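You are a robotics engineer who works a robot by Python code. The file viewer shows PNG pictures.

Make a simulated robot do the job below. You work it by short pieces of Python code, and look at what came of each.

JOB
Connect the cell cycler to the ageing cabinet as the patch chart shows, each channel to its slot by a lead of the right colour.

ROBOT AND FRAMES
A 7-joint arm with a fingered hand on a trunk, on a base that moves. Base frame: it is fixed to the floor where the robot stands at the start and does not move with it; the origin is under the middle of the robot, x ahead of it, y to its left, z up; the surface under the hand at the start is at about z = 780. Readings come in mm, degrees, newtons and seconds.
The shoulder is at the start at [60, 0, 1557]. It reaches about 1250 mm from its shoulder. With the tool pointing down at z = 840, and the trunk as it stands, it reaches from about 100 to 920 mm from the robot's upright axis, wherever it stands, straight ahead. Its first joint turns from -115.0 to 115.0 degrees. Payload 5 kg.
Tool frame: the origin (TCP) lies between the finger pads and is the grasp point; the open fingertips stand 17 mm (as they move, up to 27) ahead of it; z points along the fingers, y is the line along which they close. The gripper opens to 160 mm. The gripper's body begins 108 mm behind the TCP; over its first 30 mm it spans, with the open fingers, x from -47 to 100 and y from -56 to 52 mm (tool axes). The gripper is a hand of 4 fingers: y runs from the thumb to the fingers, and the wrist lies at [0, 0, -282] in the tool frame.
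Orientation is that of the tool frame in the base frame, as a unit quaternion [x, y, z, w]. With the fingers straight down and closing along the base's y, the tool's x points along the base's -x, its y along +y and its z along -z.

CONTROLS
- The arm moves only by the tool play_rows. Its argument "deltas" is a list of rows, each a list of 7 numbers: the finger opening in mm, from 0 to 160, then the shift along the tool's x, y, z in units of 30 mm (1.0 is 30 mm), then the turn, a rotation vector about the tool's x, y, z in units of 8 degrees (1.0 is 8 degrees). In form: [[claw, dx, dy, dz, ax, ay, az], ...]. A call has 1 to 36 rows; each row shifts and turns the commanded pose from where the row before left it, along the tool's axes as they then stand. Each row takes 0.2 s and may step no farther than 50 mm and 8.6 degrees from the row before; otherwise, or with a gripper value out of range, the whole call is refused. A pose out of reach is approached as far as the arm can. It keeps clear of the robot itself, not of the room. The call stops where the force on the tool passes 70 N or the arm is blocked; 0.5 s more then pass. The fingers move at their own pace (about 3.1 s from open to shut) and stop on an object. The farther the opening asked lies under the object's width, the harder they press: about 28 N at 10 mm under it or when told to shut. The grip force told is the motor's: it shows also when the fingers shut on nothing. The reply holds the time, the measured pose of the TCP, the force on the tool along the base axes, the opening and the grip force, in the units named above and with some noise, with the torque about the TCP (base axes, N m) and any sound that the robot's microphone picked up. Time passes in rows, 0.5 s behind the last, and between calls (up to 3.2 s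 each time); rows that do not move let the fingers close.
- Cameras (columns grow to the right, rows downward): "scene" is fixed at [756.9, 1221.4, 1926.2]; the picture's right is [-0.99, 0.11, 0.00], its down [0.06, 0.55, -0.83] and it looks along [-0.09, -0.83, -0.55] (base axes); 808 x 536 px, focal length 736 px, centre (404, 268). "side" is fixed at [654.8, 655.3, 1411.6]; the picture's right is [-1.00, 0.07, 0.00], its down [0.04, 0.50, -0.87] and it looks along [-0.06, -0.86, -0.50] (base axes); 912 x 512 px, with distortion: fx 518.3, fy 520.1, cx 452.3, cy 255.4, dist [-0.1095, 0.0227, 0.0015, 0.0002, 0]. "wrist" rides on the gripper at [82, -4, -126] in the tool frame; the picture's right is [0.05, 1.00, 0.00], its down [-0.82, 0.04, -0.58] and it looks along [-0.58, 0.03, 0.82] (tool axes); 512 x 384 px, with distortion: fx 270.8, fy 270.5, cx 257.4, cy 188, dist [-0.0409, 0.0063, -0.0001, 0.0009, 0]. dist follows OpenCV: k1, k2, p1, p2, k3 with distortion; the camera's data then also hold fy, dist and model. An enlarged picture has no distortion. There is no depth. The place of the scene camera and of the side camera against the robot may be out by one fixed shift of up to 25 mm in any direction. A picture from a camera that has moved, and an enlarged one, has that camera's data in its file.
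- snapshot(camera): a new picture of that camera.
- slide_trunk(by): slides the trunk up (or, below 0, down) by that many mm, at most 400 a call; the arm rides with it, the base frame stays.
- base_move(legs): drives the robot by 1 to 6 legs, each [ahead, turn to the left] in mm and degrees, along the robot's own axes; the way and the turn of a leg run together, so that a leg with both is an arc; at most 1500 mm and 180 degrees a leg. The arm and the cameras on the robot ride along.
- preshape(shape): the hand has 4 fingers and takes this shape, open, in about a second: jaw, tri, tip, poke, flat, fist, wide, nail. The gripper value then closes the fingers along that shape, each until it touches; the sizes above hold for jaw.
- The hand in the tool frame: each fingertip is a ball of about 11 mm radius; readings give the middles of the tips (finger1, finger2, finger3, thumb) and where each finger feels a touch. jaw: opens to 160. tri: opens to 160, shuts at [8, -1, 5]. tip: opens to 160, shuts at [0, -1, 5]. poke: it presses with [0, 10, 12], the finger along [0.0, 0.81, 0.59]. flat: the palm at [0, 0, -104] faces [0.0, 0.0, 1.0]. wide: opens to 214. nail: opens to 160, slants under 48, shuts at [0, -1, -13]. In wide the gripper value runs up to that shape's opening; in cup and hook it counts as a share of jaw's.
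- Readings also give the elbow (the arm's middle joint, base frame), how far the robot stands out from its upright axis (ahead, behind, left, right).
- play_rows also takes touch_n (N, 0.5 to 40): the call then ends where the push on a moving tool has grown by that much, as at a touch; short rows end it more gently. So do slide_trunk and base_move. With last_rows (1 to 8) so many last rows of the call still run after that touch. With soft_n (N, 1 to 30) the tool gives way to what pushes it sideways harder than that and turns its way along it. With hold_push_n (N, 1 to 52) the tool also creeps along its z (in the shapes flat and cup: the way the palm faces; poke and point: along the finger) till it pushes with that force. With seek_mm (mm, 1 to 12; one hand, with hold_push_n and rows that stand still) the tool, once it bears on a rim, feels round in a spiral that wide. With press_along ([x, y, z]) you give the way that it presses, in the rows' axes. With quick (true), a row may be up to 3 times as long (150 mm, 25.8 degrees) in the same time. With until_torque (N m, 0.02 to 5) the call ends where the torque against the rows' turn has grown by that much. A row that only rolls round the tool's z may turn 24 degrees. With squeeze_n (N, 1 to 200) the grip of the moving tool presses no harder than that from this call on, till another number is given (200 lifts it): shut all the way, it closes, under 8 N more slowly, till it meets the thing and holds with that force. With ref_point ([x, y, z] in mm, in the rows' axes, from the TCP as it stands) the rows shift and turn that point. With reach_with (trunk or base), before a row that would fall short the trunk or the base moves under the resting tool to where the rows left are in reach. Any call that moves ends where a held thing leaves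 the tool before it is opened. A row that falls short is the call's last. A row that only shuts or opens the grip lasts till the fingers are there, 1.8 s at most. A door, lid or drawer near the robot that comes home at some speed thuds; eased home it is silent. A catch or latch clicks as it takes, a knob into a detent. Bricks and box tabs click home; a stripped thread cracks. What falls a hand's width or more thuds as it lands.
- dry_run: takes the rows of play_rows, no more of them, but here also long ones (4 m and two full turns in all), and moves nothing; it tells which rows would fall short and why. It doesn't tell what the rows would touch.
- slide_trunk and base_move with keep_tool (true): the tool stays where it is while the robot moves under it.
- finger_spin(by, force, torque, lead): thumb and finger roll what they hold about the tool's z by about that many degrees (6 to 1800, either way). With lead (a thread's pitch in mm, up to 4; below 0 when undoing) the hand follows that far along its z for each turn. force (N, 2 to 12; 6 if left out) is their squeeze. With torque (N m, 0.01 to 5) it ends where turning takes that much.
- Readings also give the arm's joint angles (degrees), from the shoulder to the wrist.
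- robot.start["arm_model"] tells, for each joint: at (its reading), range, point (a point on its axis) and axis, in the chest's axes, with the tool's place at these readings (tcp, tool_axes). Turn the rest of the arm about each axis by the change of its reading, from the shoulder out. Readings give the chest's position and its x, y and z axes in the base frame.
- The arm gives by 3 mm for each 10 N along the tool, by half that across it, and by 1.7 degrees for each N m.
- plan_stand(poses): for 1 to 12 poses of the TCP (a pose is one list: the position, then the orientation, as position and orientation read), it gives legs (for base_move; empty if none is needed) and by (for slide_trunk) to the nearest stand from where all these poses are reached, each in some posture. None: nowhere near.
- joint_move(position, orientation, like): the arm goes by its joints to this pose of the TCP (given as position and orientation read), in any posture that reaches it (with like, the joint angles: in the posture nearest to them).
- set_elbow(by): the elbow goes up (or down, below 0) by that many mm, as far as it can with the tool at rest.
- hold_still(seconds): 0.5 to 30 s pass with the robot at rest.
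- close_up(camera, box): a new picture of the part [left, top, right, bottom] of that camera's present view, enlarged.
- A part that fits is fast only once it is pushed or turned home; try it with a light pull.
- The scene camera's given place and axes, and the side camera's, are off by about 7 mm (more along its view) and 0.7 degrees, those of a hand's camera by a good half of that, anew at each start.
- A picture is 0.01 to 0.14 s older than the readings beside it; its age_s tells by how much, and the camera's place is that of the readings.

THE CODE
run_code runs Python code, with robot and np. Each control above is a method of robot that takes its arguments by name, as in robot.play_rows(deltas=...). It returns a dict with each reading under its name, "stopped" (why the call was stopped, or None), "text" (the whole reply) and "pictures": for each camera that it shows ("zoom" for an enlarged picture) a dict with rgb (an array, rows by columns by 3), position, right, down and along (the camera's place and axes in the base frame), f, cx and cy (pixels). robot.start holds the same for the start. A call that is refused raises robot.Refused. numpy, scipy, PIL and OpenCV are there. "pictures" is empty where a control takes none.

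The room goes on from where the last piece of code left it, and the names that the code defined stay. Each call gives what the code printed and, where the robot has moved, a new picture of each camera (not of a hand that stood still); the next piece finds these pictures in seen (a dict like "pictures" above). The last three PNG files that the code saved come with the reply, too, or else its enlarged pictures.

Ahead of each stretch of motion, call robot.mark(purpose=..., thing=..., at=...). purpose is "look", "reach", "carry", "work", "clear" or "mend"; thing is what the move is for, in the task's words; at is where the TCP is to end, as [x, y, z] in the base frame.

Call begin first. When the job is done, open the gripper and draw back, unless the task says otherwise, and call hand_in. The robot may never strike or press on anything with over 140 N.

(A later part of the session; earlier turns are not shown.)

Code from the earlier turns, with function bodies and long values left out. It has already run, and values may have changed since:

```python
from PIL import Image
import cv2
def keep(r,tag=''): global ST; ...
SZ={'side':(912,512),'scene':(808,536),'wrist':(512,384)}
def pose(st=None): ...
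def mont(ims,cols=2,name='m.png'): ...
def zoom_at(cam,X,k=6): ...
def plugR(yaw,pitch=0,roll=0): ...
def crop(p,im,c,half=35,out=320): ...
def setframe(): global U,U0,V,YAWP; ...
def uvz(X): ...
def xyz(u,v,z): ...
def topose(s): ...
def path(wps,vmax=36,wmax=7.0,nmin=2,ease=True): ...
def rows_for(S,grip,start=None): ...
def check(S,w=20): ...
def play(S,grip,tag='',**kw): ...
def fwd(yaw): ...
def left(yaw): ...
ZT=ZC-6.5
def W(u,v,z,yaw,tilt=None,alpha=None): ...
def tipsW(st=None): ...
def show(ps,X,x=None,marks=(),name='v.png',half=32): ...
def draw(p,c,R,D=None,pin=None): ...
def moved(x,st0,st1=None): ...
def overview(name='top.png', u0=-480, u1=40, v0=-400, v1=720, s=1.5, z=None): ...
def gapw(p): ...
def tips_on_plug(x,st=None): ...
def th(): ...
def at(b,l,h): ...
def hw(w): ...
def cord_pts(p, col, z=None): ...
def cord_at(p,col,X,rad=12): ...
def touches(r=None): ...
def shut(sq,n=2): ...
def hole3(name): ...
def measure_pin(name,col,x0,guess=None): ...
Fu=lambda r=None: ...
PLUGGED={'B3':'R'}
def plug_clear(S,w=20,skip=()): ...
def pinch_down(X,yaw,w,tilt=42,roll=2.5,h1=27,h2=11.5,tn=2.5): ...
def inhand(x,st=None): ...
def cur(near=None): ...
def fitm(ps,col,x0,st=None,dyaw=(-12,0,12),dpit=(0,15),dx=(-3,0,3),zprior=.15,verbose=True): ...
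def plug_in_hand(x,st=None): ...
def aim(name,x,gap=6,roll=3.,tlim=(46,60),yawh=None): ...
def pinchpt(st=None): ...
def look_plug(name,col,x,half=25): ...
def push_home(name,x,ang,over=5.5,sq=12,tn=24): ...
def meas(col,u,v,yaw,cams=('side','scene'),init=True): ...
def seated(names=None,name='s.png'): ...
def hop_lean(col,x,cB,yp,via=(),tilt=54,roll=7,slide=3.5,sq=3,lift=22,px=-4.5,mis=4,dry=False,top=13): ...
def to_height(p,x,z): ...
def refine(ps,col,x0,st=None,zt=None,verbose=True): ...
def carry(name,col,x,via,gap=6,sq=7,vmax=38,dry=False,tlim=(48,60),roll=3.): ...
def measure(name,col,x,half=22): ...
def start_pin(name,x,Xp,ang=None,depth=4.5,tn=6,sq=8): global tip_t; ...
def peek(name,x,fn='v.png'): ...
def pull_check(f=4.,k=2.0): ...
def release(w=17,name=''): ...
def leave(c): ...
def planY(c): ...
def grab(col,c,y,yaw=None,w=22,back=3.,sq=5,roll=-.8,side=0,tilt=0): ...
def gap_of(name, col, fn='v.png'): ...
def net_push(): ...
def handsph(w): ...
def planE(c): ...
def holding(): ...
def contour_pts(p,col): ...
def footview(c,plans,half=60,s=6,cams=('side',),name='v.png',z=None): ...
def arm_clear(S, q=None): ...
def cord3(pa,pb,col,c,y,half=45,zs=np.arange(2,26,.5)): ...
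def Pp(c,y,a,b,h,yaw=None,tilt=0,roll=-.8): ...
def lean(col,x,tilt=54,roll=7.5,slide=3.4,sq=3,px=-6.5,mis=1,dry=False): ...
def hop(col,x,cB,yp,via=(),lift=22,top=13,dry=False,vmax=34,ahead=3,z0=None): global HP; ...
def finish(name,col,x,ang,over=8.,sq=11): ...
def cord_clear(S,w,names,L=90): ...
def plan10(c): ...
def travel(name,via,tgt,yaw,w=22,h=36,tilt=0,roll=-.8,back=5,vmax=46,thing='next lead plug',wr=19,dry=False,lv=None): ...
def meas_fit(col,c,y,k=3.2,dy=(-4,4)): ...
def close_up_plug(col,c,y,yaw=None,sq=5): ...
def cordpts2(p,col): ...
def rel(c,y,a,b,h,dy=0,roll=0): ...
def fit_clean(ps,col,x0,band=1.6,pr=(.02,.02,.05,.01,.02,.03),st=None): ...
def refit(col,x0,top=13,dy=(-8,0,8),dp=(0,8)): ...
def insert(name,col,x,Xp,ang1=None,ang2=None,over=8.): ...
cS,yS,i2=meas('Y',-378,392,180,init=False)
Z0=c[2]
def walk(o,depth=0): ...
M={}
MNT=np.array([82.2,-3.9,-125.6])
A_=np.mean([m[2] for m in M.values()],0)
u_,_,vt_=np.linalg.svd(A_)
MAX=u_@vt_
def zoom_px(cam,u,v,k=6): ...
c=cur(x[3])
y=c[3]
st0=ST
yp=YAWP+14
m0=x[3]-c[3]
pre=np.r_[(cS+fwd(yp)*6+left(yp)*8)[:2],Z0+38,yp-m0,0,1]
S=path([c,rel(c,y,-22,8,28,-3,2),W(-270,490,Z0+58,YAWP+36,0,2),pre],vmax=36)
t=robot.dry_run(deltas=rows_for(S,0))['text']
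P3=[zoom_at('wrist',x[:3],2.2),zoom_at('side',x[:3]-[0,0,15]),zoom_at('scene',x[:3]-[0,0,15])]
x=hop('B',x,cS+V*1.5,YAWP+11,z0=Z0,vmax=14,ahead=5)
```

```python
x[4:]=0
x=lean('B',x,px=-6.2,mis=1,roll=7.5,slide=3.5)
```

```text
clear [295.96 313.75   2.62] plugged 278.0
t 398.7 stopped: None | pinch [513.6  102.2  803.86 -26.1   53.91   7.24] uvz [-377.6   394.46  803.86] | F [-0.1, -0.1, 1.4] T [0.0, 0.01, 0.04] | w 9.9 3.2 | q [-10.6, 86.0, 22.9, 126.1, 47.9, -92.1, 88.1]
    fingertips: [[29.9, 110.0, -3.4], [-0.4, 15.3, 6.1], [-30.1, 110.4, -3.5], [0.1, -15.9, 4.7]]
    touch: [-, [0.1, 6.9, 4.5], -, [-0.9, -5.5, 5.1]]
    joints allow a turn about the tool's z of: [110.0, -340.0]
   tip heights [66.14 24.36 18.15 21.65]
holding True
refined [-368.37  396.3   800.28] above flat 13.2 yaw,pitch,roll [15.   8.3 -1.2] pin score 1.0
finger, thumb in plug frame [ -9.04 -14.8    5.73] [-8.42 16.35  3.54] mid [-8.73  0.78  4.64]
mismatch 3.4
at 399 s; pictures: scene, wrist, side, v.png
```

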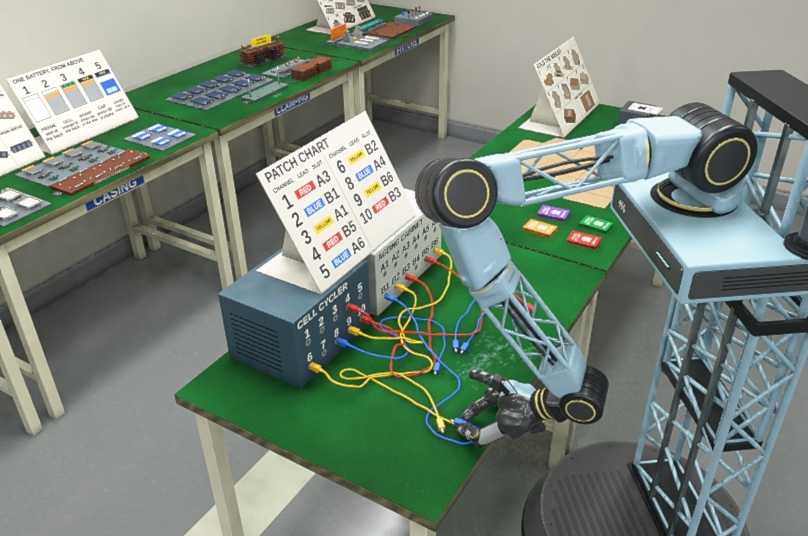

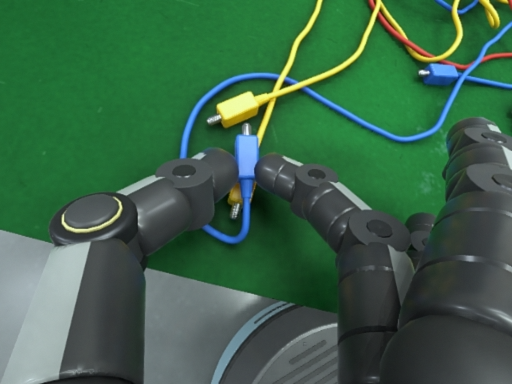

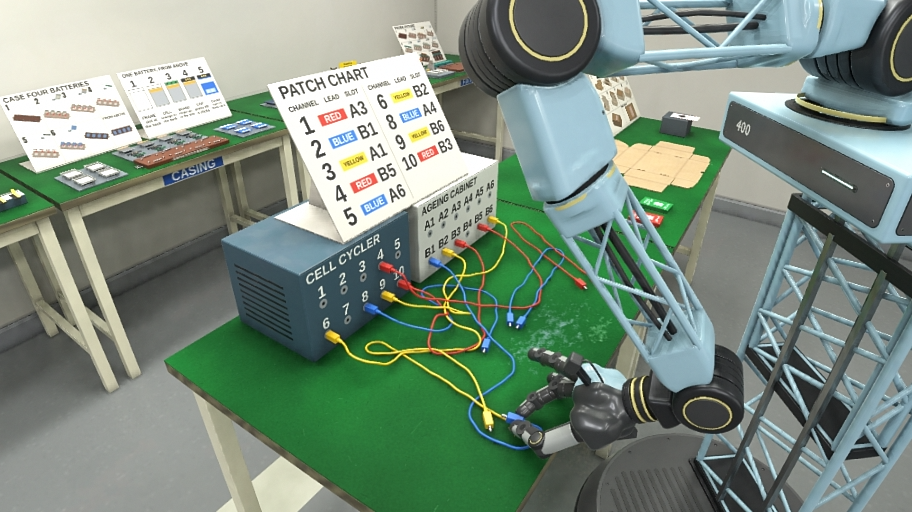

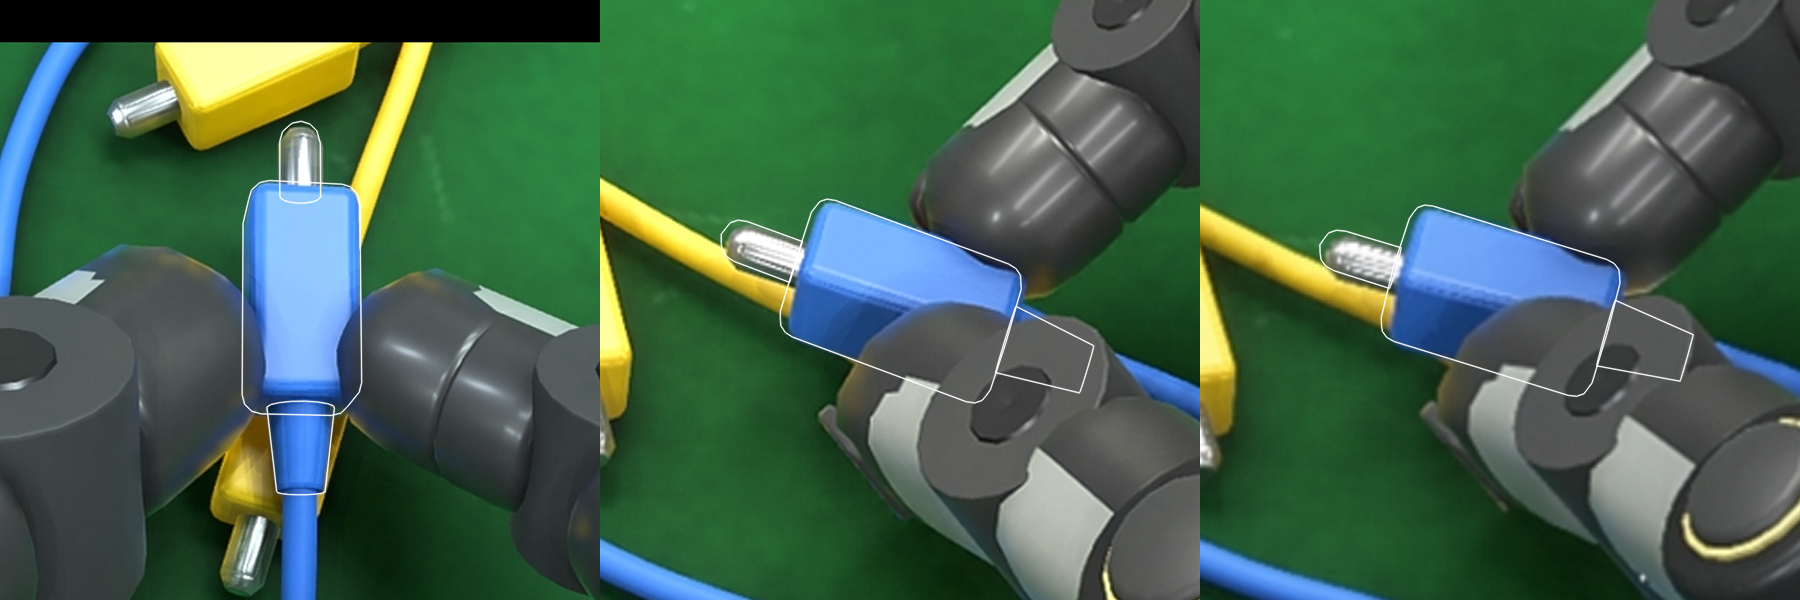

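```python
x[4]=6.5;x[5]=0;x[:3]-=fwd(x[3])*.6
via=[W(-330,412,862,YAWP+10,53,9),W(-160,395,915,YAWP+1,50,15)]
x,Xp=carry('2','B',x,via,gap=6.5,roll=19,tlim=(47,60))
```

```text
aim: tilt 48.0 hand yaw -3.7 plug yaw -0.9 pitch 0.1 pinch [-37.4 378.  894.8]
13 [18.33 32.91 20.63] plugged 30.0
t 401.7 stopped: None | pinch [ 772.98 -116.02  897.04  -41.07   48.33   19.34] uvz [-38.95 379.93 897.04] | F [-0.4, -0.2, 0.4] T [0.01, 0.02, 0.01] | w 9.2 7.2 | q [8.6, 68.6, 18.7, 103.7, 65.3, -62.2, 45.6]
    fingertips: [[30.3, 95.0, 3.4], [0.0, 14.4, 6.1], [-28.7, 95.1, 3.9], [0.1, -15.9, 4.7]]
    touch: [-, [0.0, 7.3, 4.9], -, [-0.4, -6.1, 5.1]]
    joints allow a turn about the tool's z of: [160.0, -230.0]
holding True F uvz [-0.19 -0.4   0.4 ]
pin centre - hole [-10.29   1.59   2.79] yaw,pitch [-1.2 -0.6] dt -0.6 each [ 0.  -0.8] [ 7. 66.] [30, 102] view off [ 0.1  0.6 -0.2]
finger, thumb in plug frame [ -8.57 -13.45   5.02] [-8.33 16.75  2.13] mid [-8.45  1.65  3.57]
at 402 s; pictures: scene, wrist, side, v.png
```

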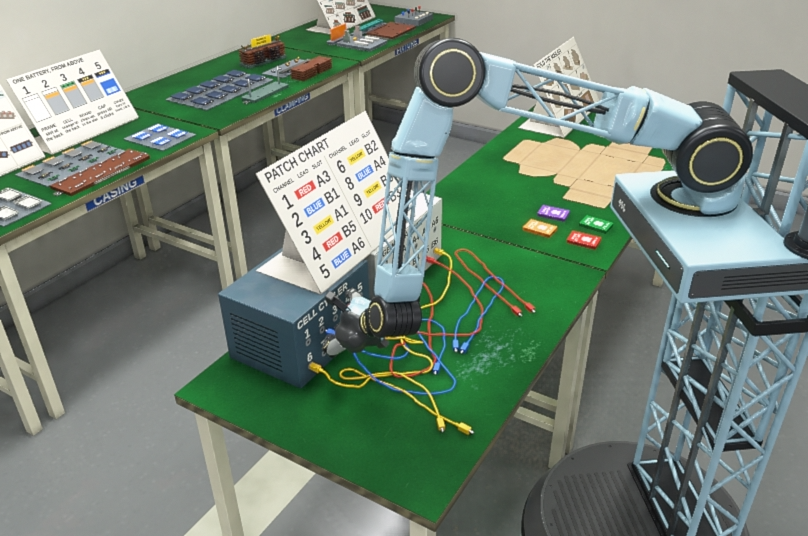

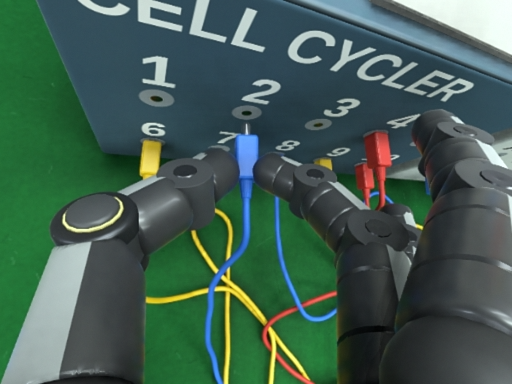

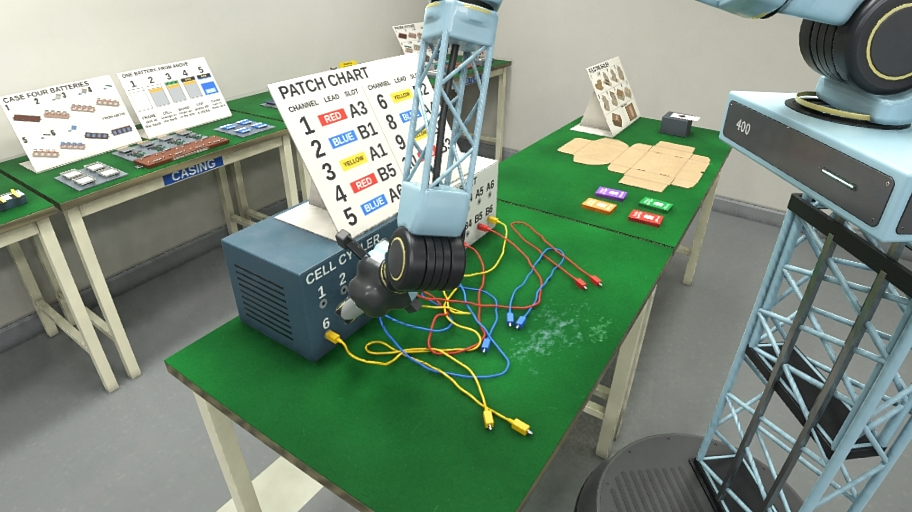

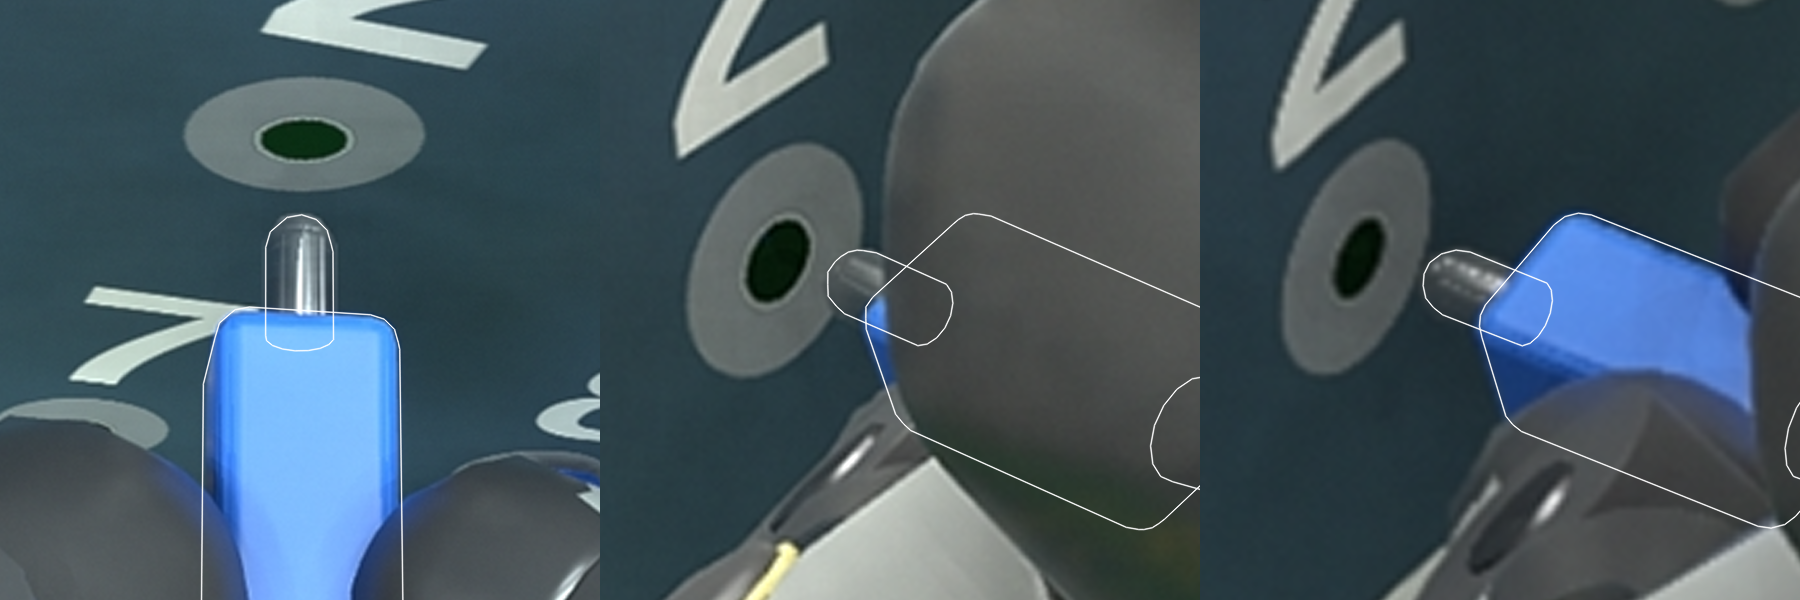

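```python
x,ok=insert('2','B',x,Xp,[YAWP-4.5,48.5,19],[YAWP-5.5,48.5,19]);print(ok,PLUGGED,uvz(pinchpt()))
```

```text
t 402.5 stopped: None | pinch [ 777.05 -120.74  894.54  -42.06   48.53   18.86] uvz [-32.85 378.68 894.54] | F [-0.8, -1.4, -0.3] T [0.01, 0.01, 0.05] | w 9.2 7.5 | q [8.9, 68.9, 18.7, 102.9, 65.6, -61.9, 45.7]
    fingertips: [[30.3, 95.0, 3.4], [0.0, 14.4, 6.1], [-28.7, 95.1, 3.9], [0.1, -15.9, 4.7]]
    touch: [-, [0.1, 7.0, 5.1], -, [0.3, -6.2, 4.6]]
    joints allow a turn about the tool's z of: [160.0, -230.0]
tip-hole [-1.61 -0.19  0.36]
t 403.8 stopped: None | pinch [ 780.74 -122.74  893.74  -42.06   48.43   18.9 ] uvz [-28.7  379.35 893.74] | F [-2.7, 2.3, 0.8] T [-0.01, 0.02, -0.02] | w 7.3 7.9 | q [9.5, 69.4, 19.2, 102.1, 65.4, -62.1, 44.9]
    fingertips: [[30.3, 95.0, 3.4], [0.5, 13.0, 6.2], [-28.7, 95.1, 3.9], [0.1, -15.9, 4.7]]
    touch: [-, [-0.4, 7.3, 5.1], -, [0.5, -6.0, 3.3]]
    joints allow a turn about the tool's z of: [160.0, -230.0]
F uvz [-3.54  0.17  0.8 ] tip-hole (rigid) [ 2.53  0.46 -0.49] spare u -5.4
side [ 0.   -1.06 -0.12] go 14.1
t 405.2 stopped: None | pinch [ 787.85 -128.69  893.93  -43.4    48.28   19.  ] uvz [-19.44 378.97 893.93] | F [-12.9, 9.5, 0.3] T [-0.05, -0.04, -0.15] | w 8.3 10.7 | q [9.8, 69.7, 19.3, 100.4, 67.1, -61.7, 43.4]
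    fingertips: [[30.3, 95.0, 3.4], [0.8, 14.0, 4.4], [-28.7, 95.1, 3.9], [-0.5, -14.7, 2.7]]
    touch: [[37.2, 94.8, 10.8], [0.6, 7.2, 4.9], -, [0.2, -5.8, 3.7]]
    joints allow a turn about the tool's z of: [160.0, -220.0]
    heard: snap
F uvz [-16.02  -0.35   0.3 ]
net 14.8
t 405.9 stopped: None | pinch [ 784.58 -127.67  893.03  -43.05   48.33   18.82] uvz [-22.65 377.79 893.03] | F [3.6, -2.4, -0.9] T [0.03, -0.03, 0.03] | w 7.5 11.2 | q [9.6, 69.6, 19.2, 101.0, 66.6, -62.0, 44.2]
    fingertips: [[30.3, 95.0, 3.4], [0.2, 13.8, 6.3], [-28.7, 95.1, 3.9], [0.0, -15.6, 3.7]]
    touch: [-, [0.2, 7.2, 4.4], -, [-0.1, -6.5, 5.2]]
    joints allow a turn about the tool's z of: [160.0, -220.0]
pull 11.2 F uvz [ 4.32  0.3  -0.9 ] hand moved [-3.2 -1.2 -0.9] k 1.81
True {'B3': 'R', '10': 'R', 'B2': 'Y', '6': 'Y', 'B6': 'Y', '9': 'Y', '8': 'B', 'B1': 'B', 'B5': 'R', '4': 'R', '2': 'B'} [-22.65 378.71 892.93]
at 406 s; pictures: scene, wrist, side, m.png, v.png
```

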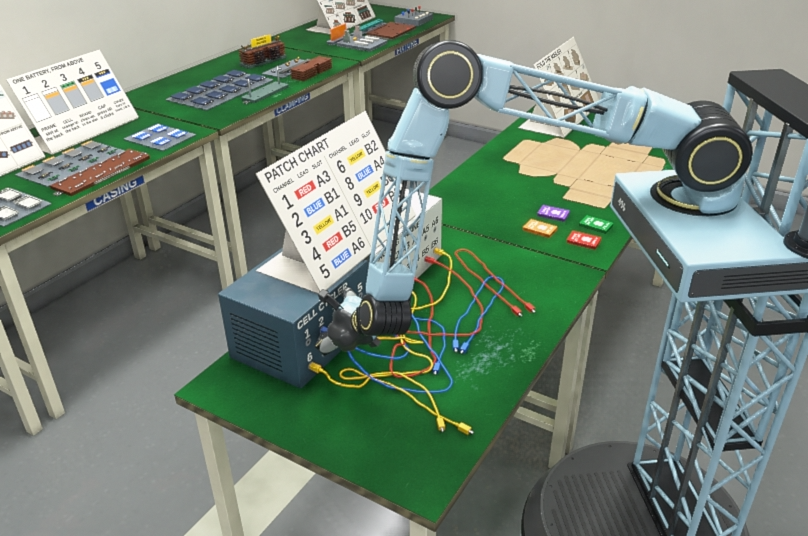

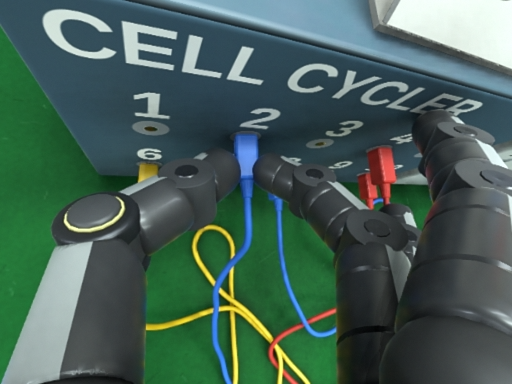

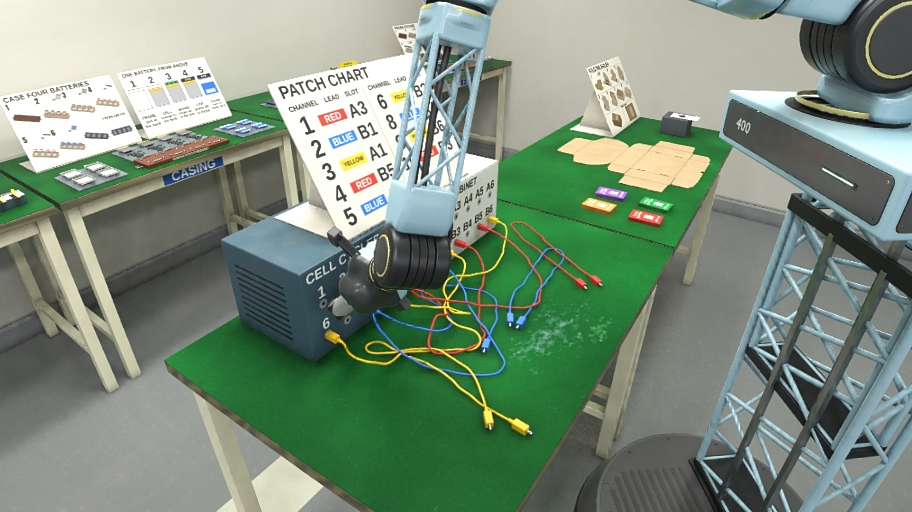

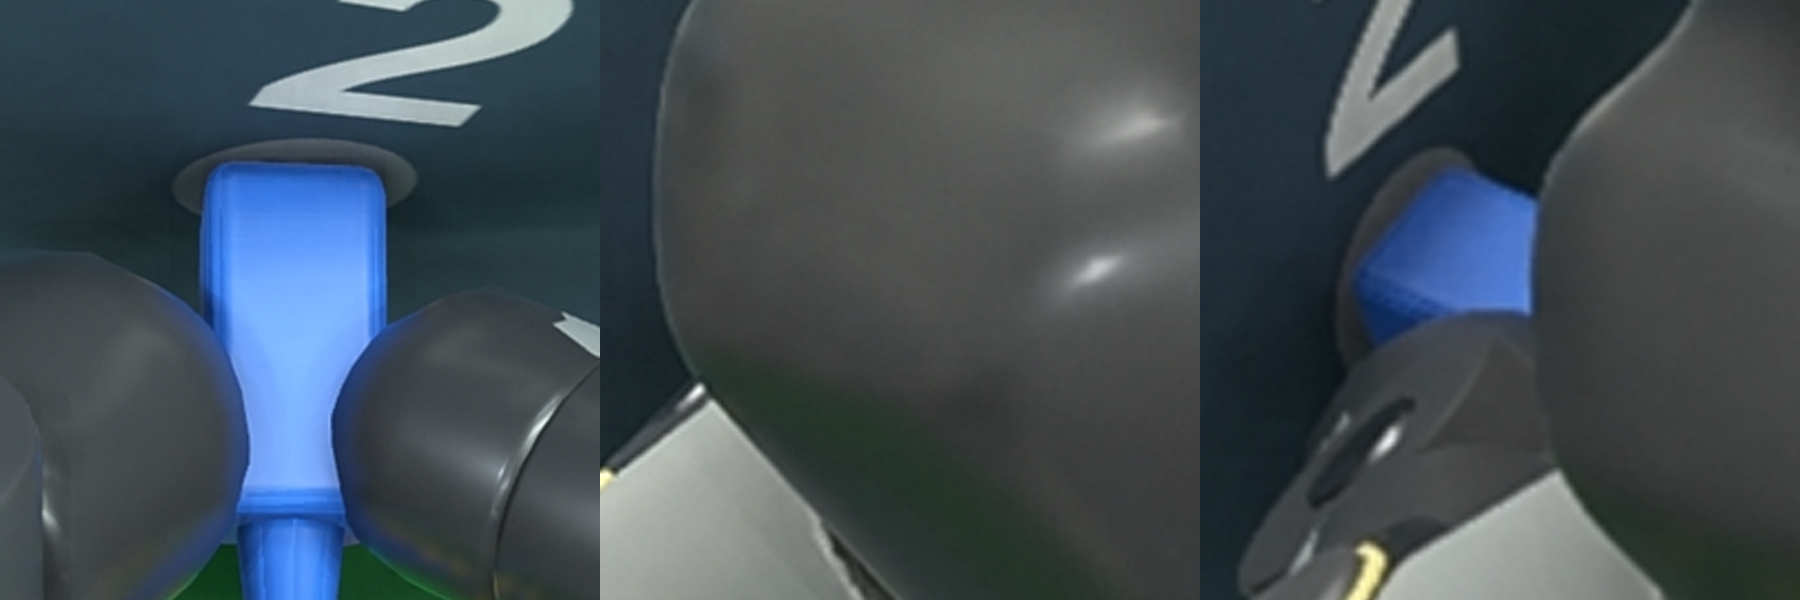

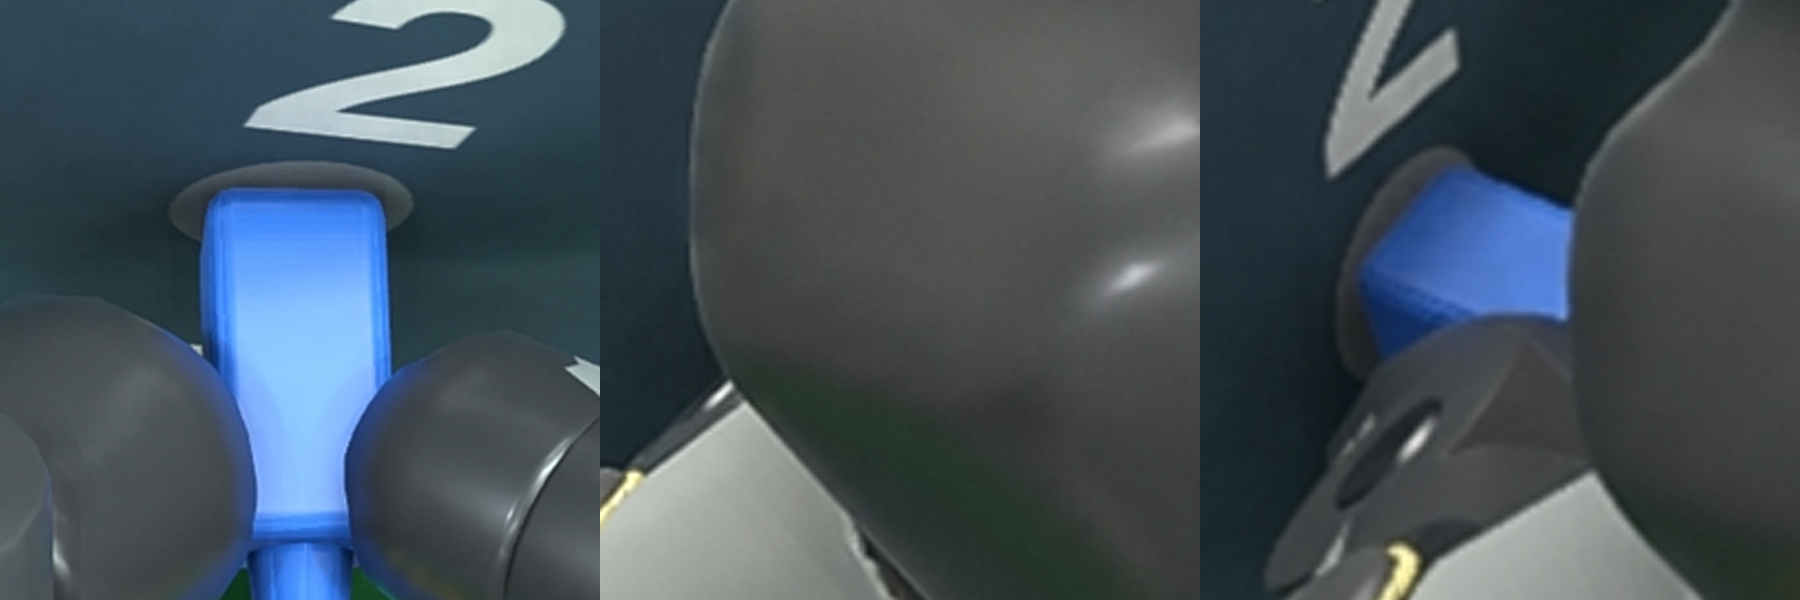

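```python
overview()
ca,ya,i1=meas('Y',-326,411,135,init=False);cb,yb,i2=meas('Y',-379,392,179,init=False);mont(i1+i2,4,'m.png')
p=zoom_at('side',xyz(-160,330,ZT+10),5);p2=zoom_at('scene',xyz(-160,330,ZT+10),6)
mont([cv2.resize(p['rgb'],(912,512)),cv2.resize(p2['rgb'],(808,536))],2,'v.png')
```

```text
plug [560.3   82.32 787.08] 92.5 res 0.17 uvz [-328.48  407.21  787.08]
   rel yaw 130.1
plug [512.34 102.24 787.08] 135.9 res 0.11 uvz [-378.63  393.72  787.08]
   rel yaw 173.5
at 406 s; pictures: top.png, m.png, v.png
```

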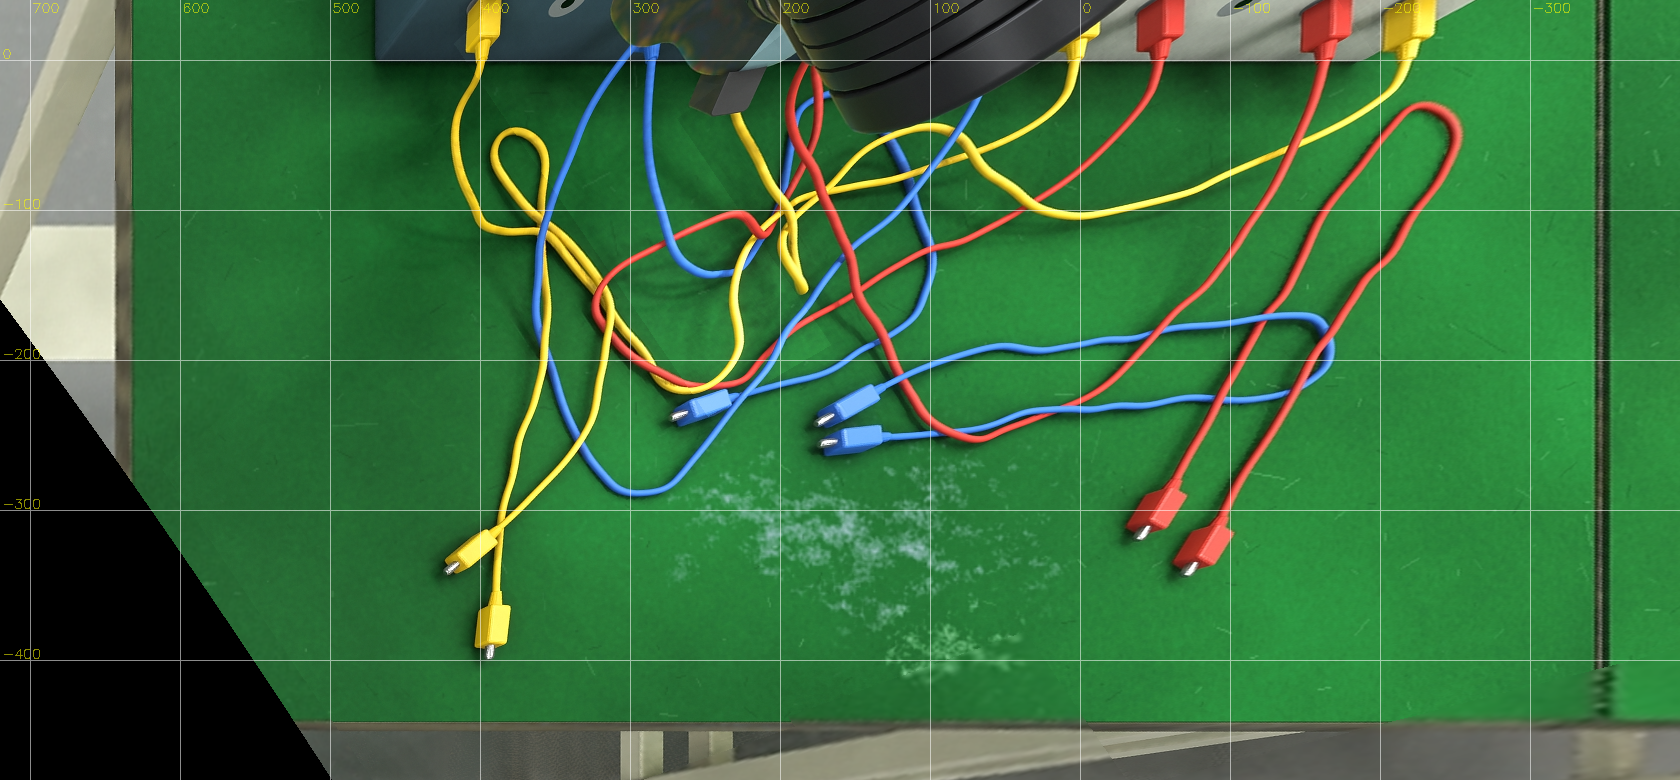

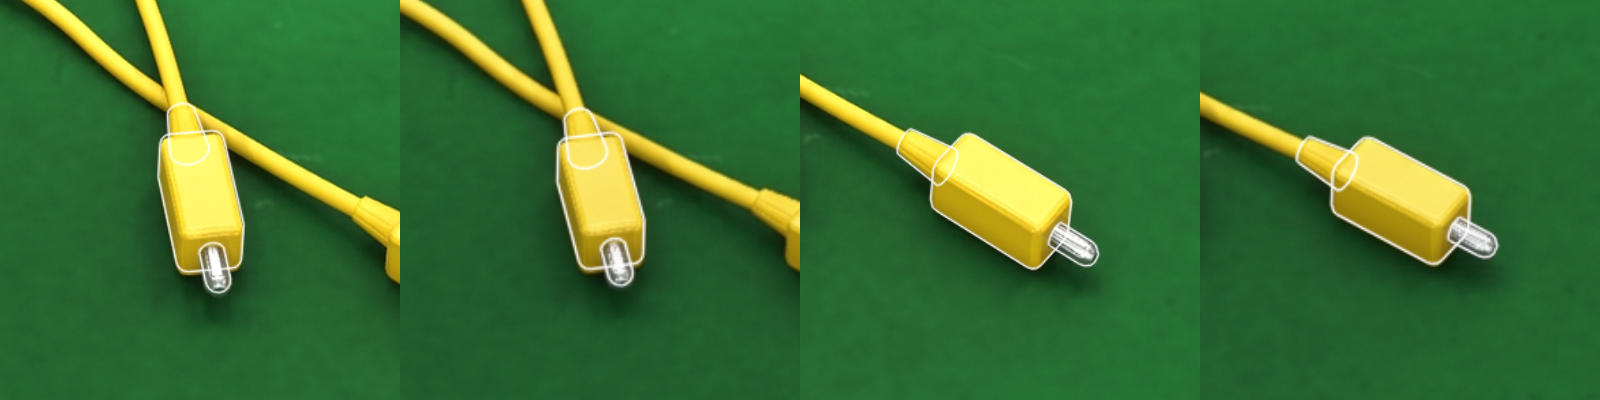

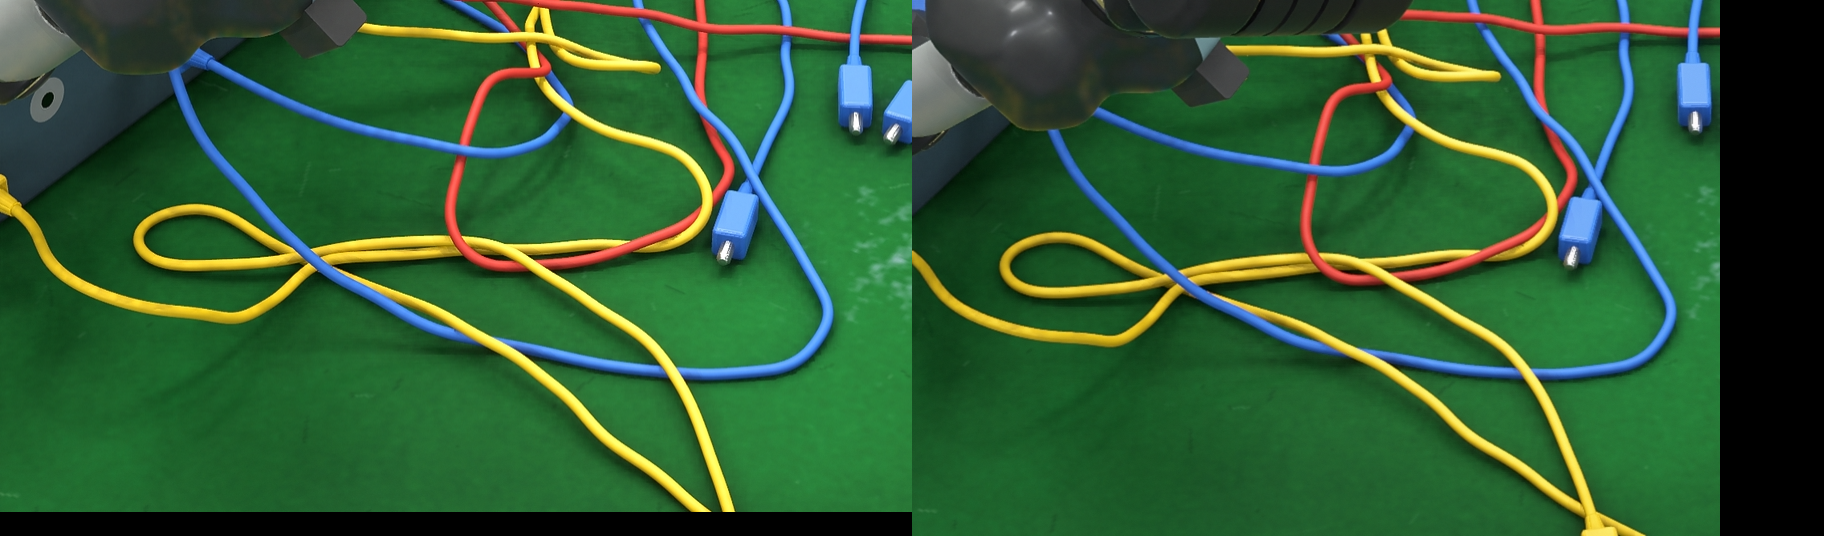

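```python
via=[W(-110,395,925,YAWP+22,36,12),W(-265,410,868,YAWP+95,8,2)]
S=travel('2',via,ca,ya,w=22,back=-5,dry=True)
r=travel('2',via,ca,ya,w=22,back=-5,thing='yellow lead plug')
if r:
    xx,p1=meas_fit('Y',ca,ya);x2_,p2=meas_fit('Y',cb,yb)
    mont([crop(p,draw(p,x_[:3],plugR(*x_[3:])),x_[:3],40,500) for p,x_ in ((p1,xx),(p2,x2_))],2,'m.png')
    print((tipsW()[[1,3]]-xx[:3])@np.c_[fwd(xx[3]),left(xx[3])])
```

```text
22 [14.79 35.9  23.39] plugged [ 25.  41.  48.  57.  68.  72.  71.  71.  67.  59.  57.  61.  73.  80.  90. 105. 124. 136. 153. 168. 174.]
every row is in reach
fingertips at the last pose, as now bent (base frame): [[653.0, 123.0, 816.0], [573.0, 89.0, 815.0], [655.0, 63.0, 816.0], [544.0, 88.0, 818.0]]
22 [14.79 35.9  23.39] plugged [ 25.  41.  48.  57.  68.  72.  71.  71.  67.  59.  57.  61.  73.  80.  90. 105. 124. 136. 153. 168. 174.]
t 407.6 stopped: None | pinch [ 784.36 -127.57  892.72  -43.1    48.18   19.01] uvz [-22.88 377.73 892.72] | F [-0.1, -0.2, -0.2] T [0.04, 0.01, -0.03] | w 19.3 0.0 | q [9.7, 69.6, 19.2, 101.0, 66.7, -61.9, 44.0]
    fingertips: [[30.0, 118.5, -9.2], [-0.5, 20.4, 5.8], [-29.7, 117.3, -9.5], [0.5, -20.9, 3.1]]
    joints allow a turn about the tool's z of: [160.0, -220.0]
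t 412.4 stopped: None | pinch [560.84  85.57 814.7   92.59  -0.31  -0.66] uvz [-330.03  410.12  814.7 ] | F [0.3, -0.6, 0.2] T [0.0, 0.02, 0.01] | w 22.8 0.0 | q [-10.5, 61.3, -0.6, 117.4, 9.3, 1.9, -1.9]
    fingertips: [[30.3, 124.7, -14.9], [0.3, 22.0, 6.5], [-30.2, 125.5, -14.9], [-0.4, -23.5, 4.2]]
    joints allow a turn about the tool's z of: [240.0, -260.0]
refined [-328.09  405.82  787.08] above flat 0.0 yaw,pitch,roll [129.4   1.9  -1.1] pin score 1.0
refined [-378.1   392.51  787.08] above flat 0.0 yaw,pitch,roll [173.4   0.4  -0.7] pin score 1.0
[[  5.17 -23.2 ]
 [  3.81  22.26]]
at 412 s; pictures: scene, wrist, side, m.png
```

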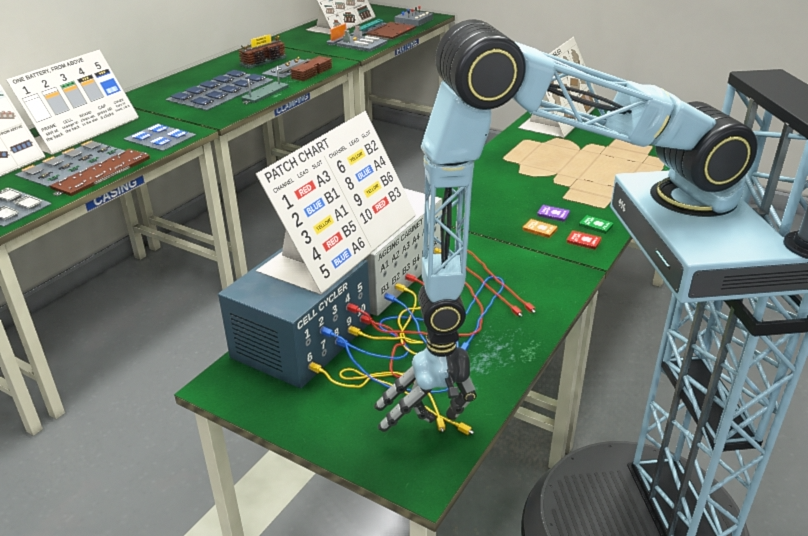

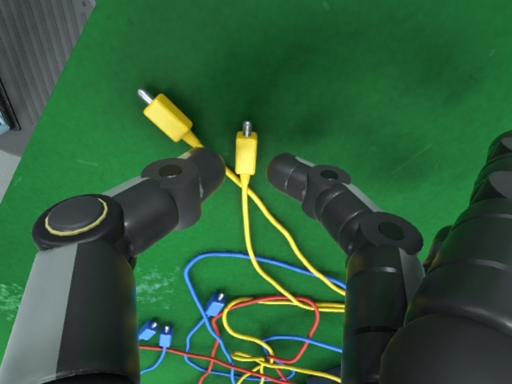

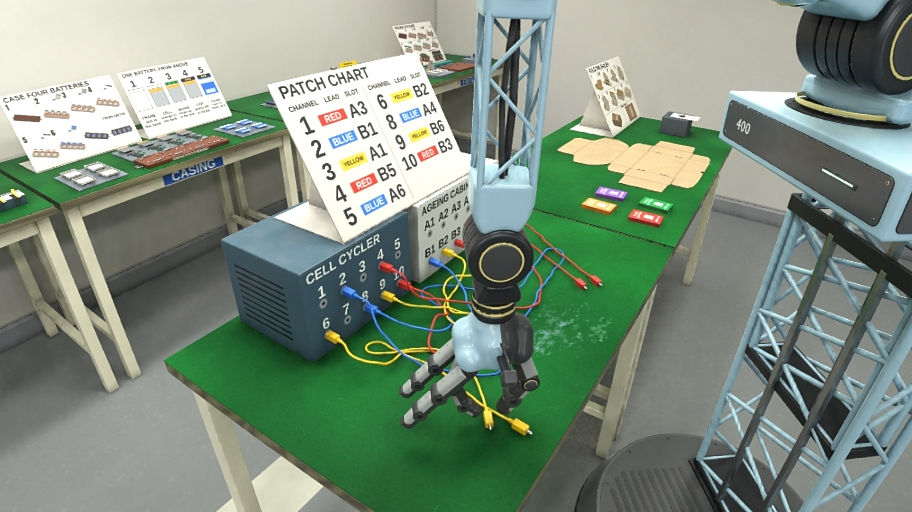

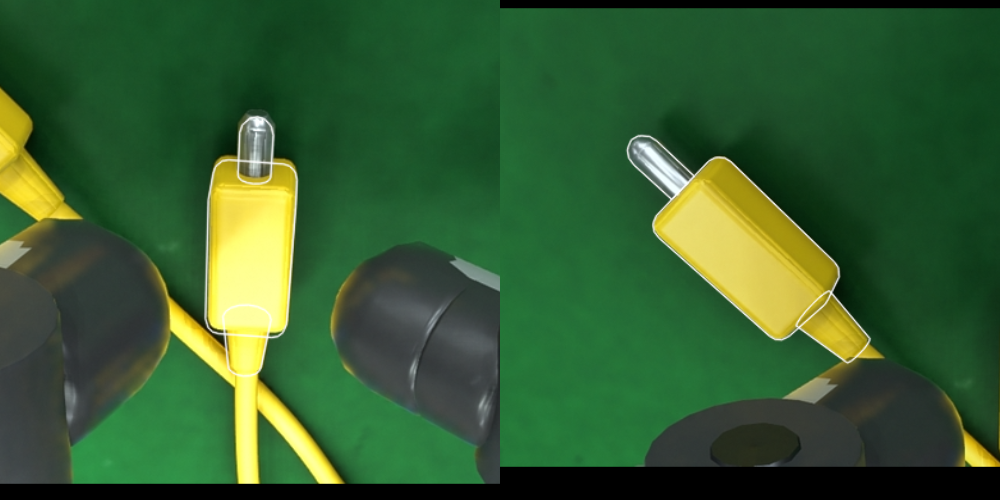

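```python
cA=xx[:3]+fwd(xx[3])*.6;yA=xx[3]
S=np.array([Pp(cA,yA,*a) for a in ((7,-2,29),(8.5,-3,23),(8.5,-3.3,18),(7,-3.3,15.3),(1,-2.5,15),(-4,-1.5,15),(-5.3,-1,13.5),(-5.3,-1,11.2),(-5.3,-1,9))])
robot.mark(purpose='reach',thing='yellow lead plug',at=topose(S[-3])[0].tolist())
r=play(S,22,'touch',touch_n=2.8);th();T_=(tipsW()[[1,3]]-cA)@np.c_[fwd(yA),left(yA)];print(T_,cur(yA)[2]-ZT)
pv=zoom_at('wrist',cA,2.4);Image.fromarray(pv['rgb']).save('m.png')
if cur(yA)[2]-ZT<15.3 and T_[:,0].mean()<-3.5: xA=close_up_plug('Y',cA,yA)
```

```text
t 415.0 stopped: stopped in row 9: the force on the tool changed by as much as was asked; the commanded pose now lies on the row's line, as far along as the tool got | pinch [561.53  77.31 793.5   91.46   0.09  -0.73] uvz [-324.44  404.    793.5 ] | F [-0.5, -0.2, 3.1] T [0.0, 0.06, 0.0] | w 22.3 0.1 | q [-8.5, 63.9, 0.1, 116.1, 9.1, 0.6, -2.1]
    fingertips: [[30.3, 124.7, -14.9], [0.3, 22.0, 6.5], [-30.2, 125.5, -14.9], [-0.4, -23.5, 4.2]]
    touch: [-, -, -, [-2.2, -26.1, 19.0]]
    joints allow a turn about the tool's z of: [330.0, -340.0]
   tip heights [31.48 11.34 31.38 14.22]
[[ -4.13 -23.65]
 [ -4.61  21.82]] 12.919474755201918
t 416.7 stopped: None | pinch [560.73  78.31 792.7   91.62   0.17  -0.81] uvz [-325.69  404.3   792.7 ] | F [-0.6, -0.8, 2.4] T [-0.02, 0.08, -0.03] | w 9.0 5.5 | q [-8.6, 63.9, 0.1, 116.1, 9.1, 0.9, -2.0]
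    mean force: [-1.35, -0.03, 2.71]
    fingertips: [[30.1, 107.5, -1.7], [0.4, 15.6, 6.4], [-29.6, 109.9, -2.9], [0.2, -15.7, 4.3]]
    touch: [-, [0.5, 8.2, 7.1], -, [0.2, -10.1, 9.3]]
    joints allow a turn about the tool's z of: [330.0, -340.0]
   tip heights [17.59 10.7  18.58 13.24]
holding True
refined [-328.76  408.3   787.08] above flat 0.0 yaw,pitch,roll [130.8  -1.9   1.7] pin score 1.0
finger, thumb in plug frame [ -5.17 -15.17   4.5 ] [-4.63 16.15  6.11] mid [-4.9   0.49  5.3 ]
mismatch 1.5
at 417 s; pictures: scene, wrist, side, m.png, v.png
```

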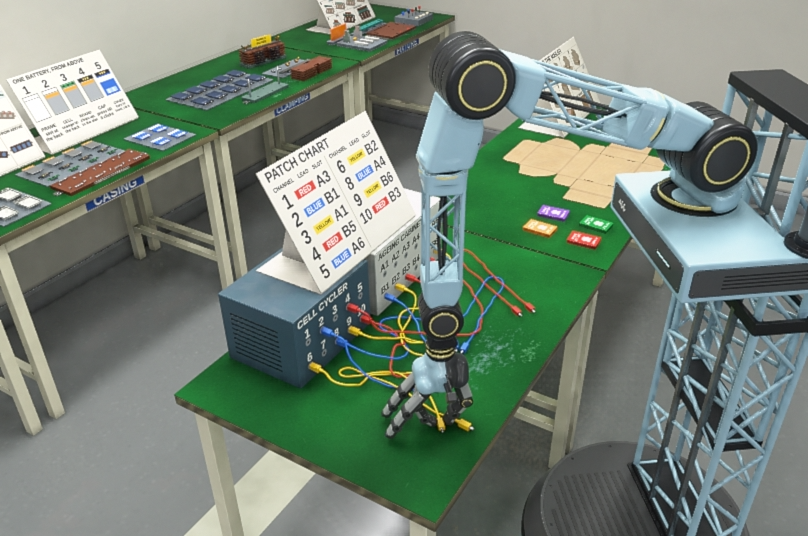

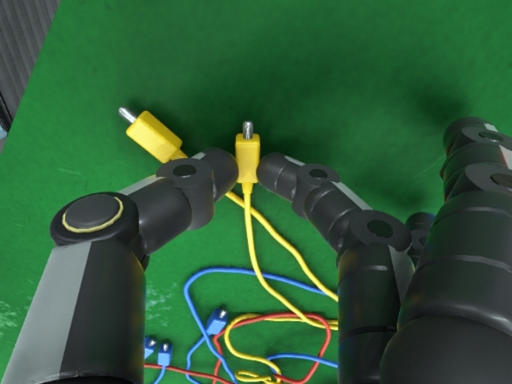

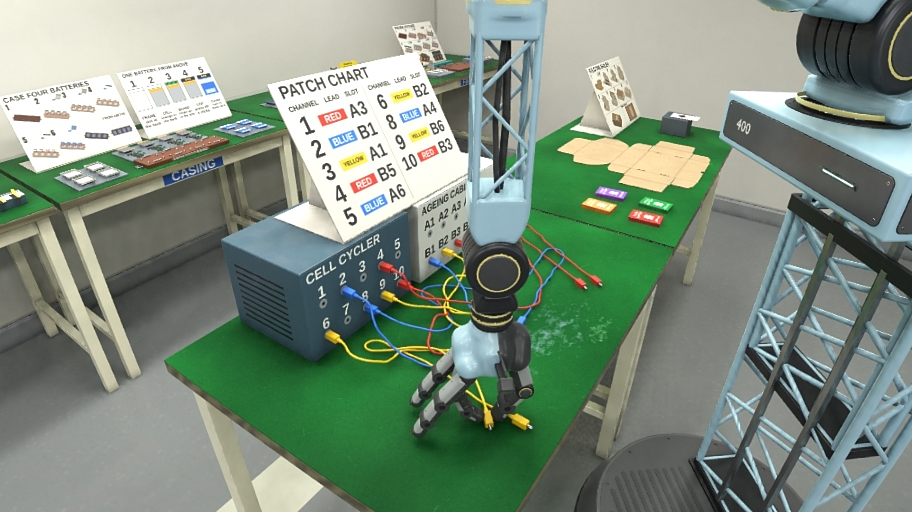

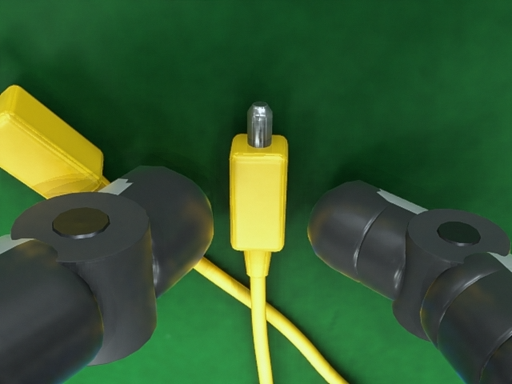

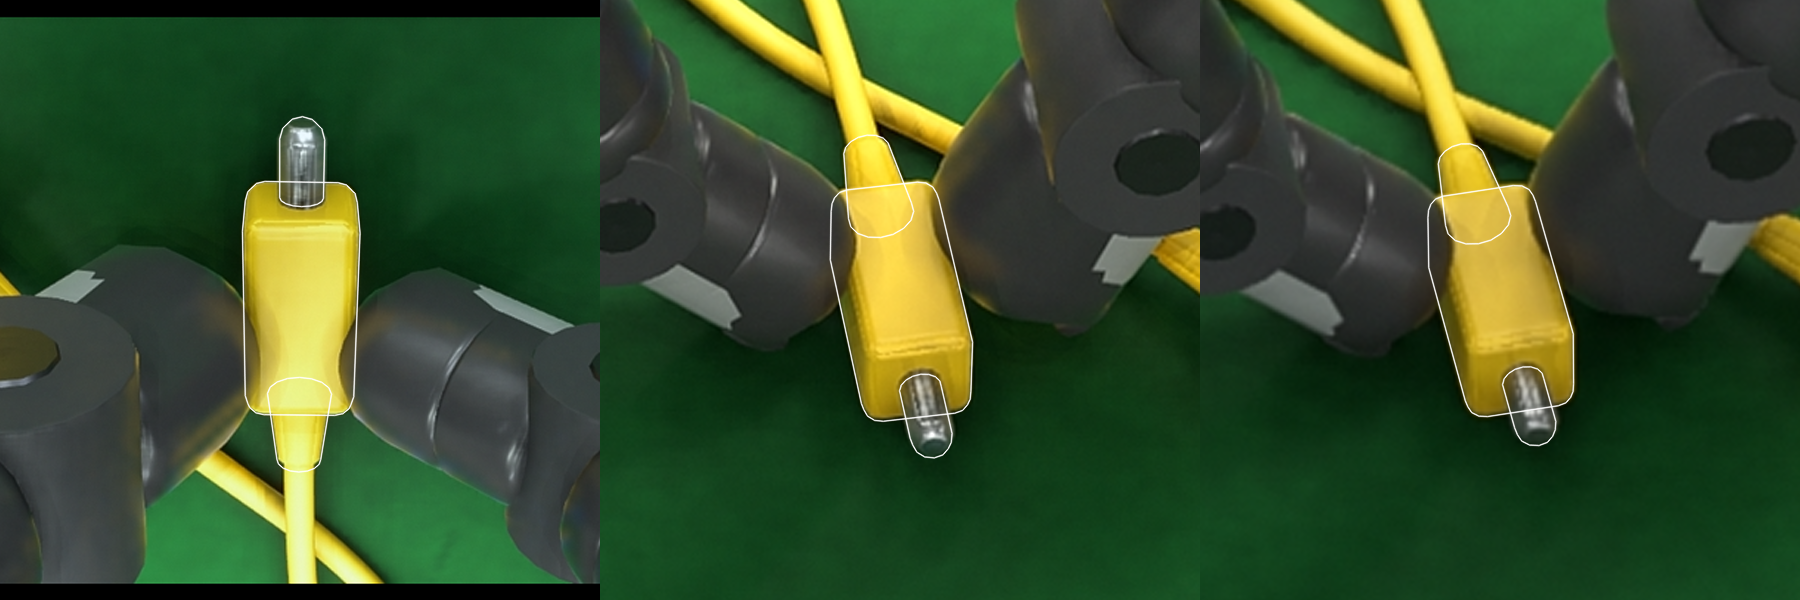

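```python
overview()
print(cur(), uvz(cur()[:3]), ST['joint angles'], holding())
```

```text
[560.73  78.31 792.7   91.62   0.17  -0.81] [-325.69  404.3   792.7 ] [-8.6, 63.9, 0.1, 116.1, 9.1, 0.9, -2.0] True
at 417 s; pictures: top.png
```

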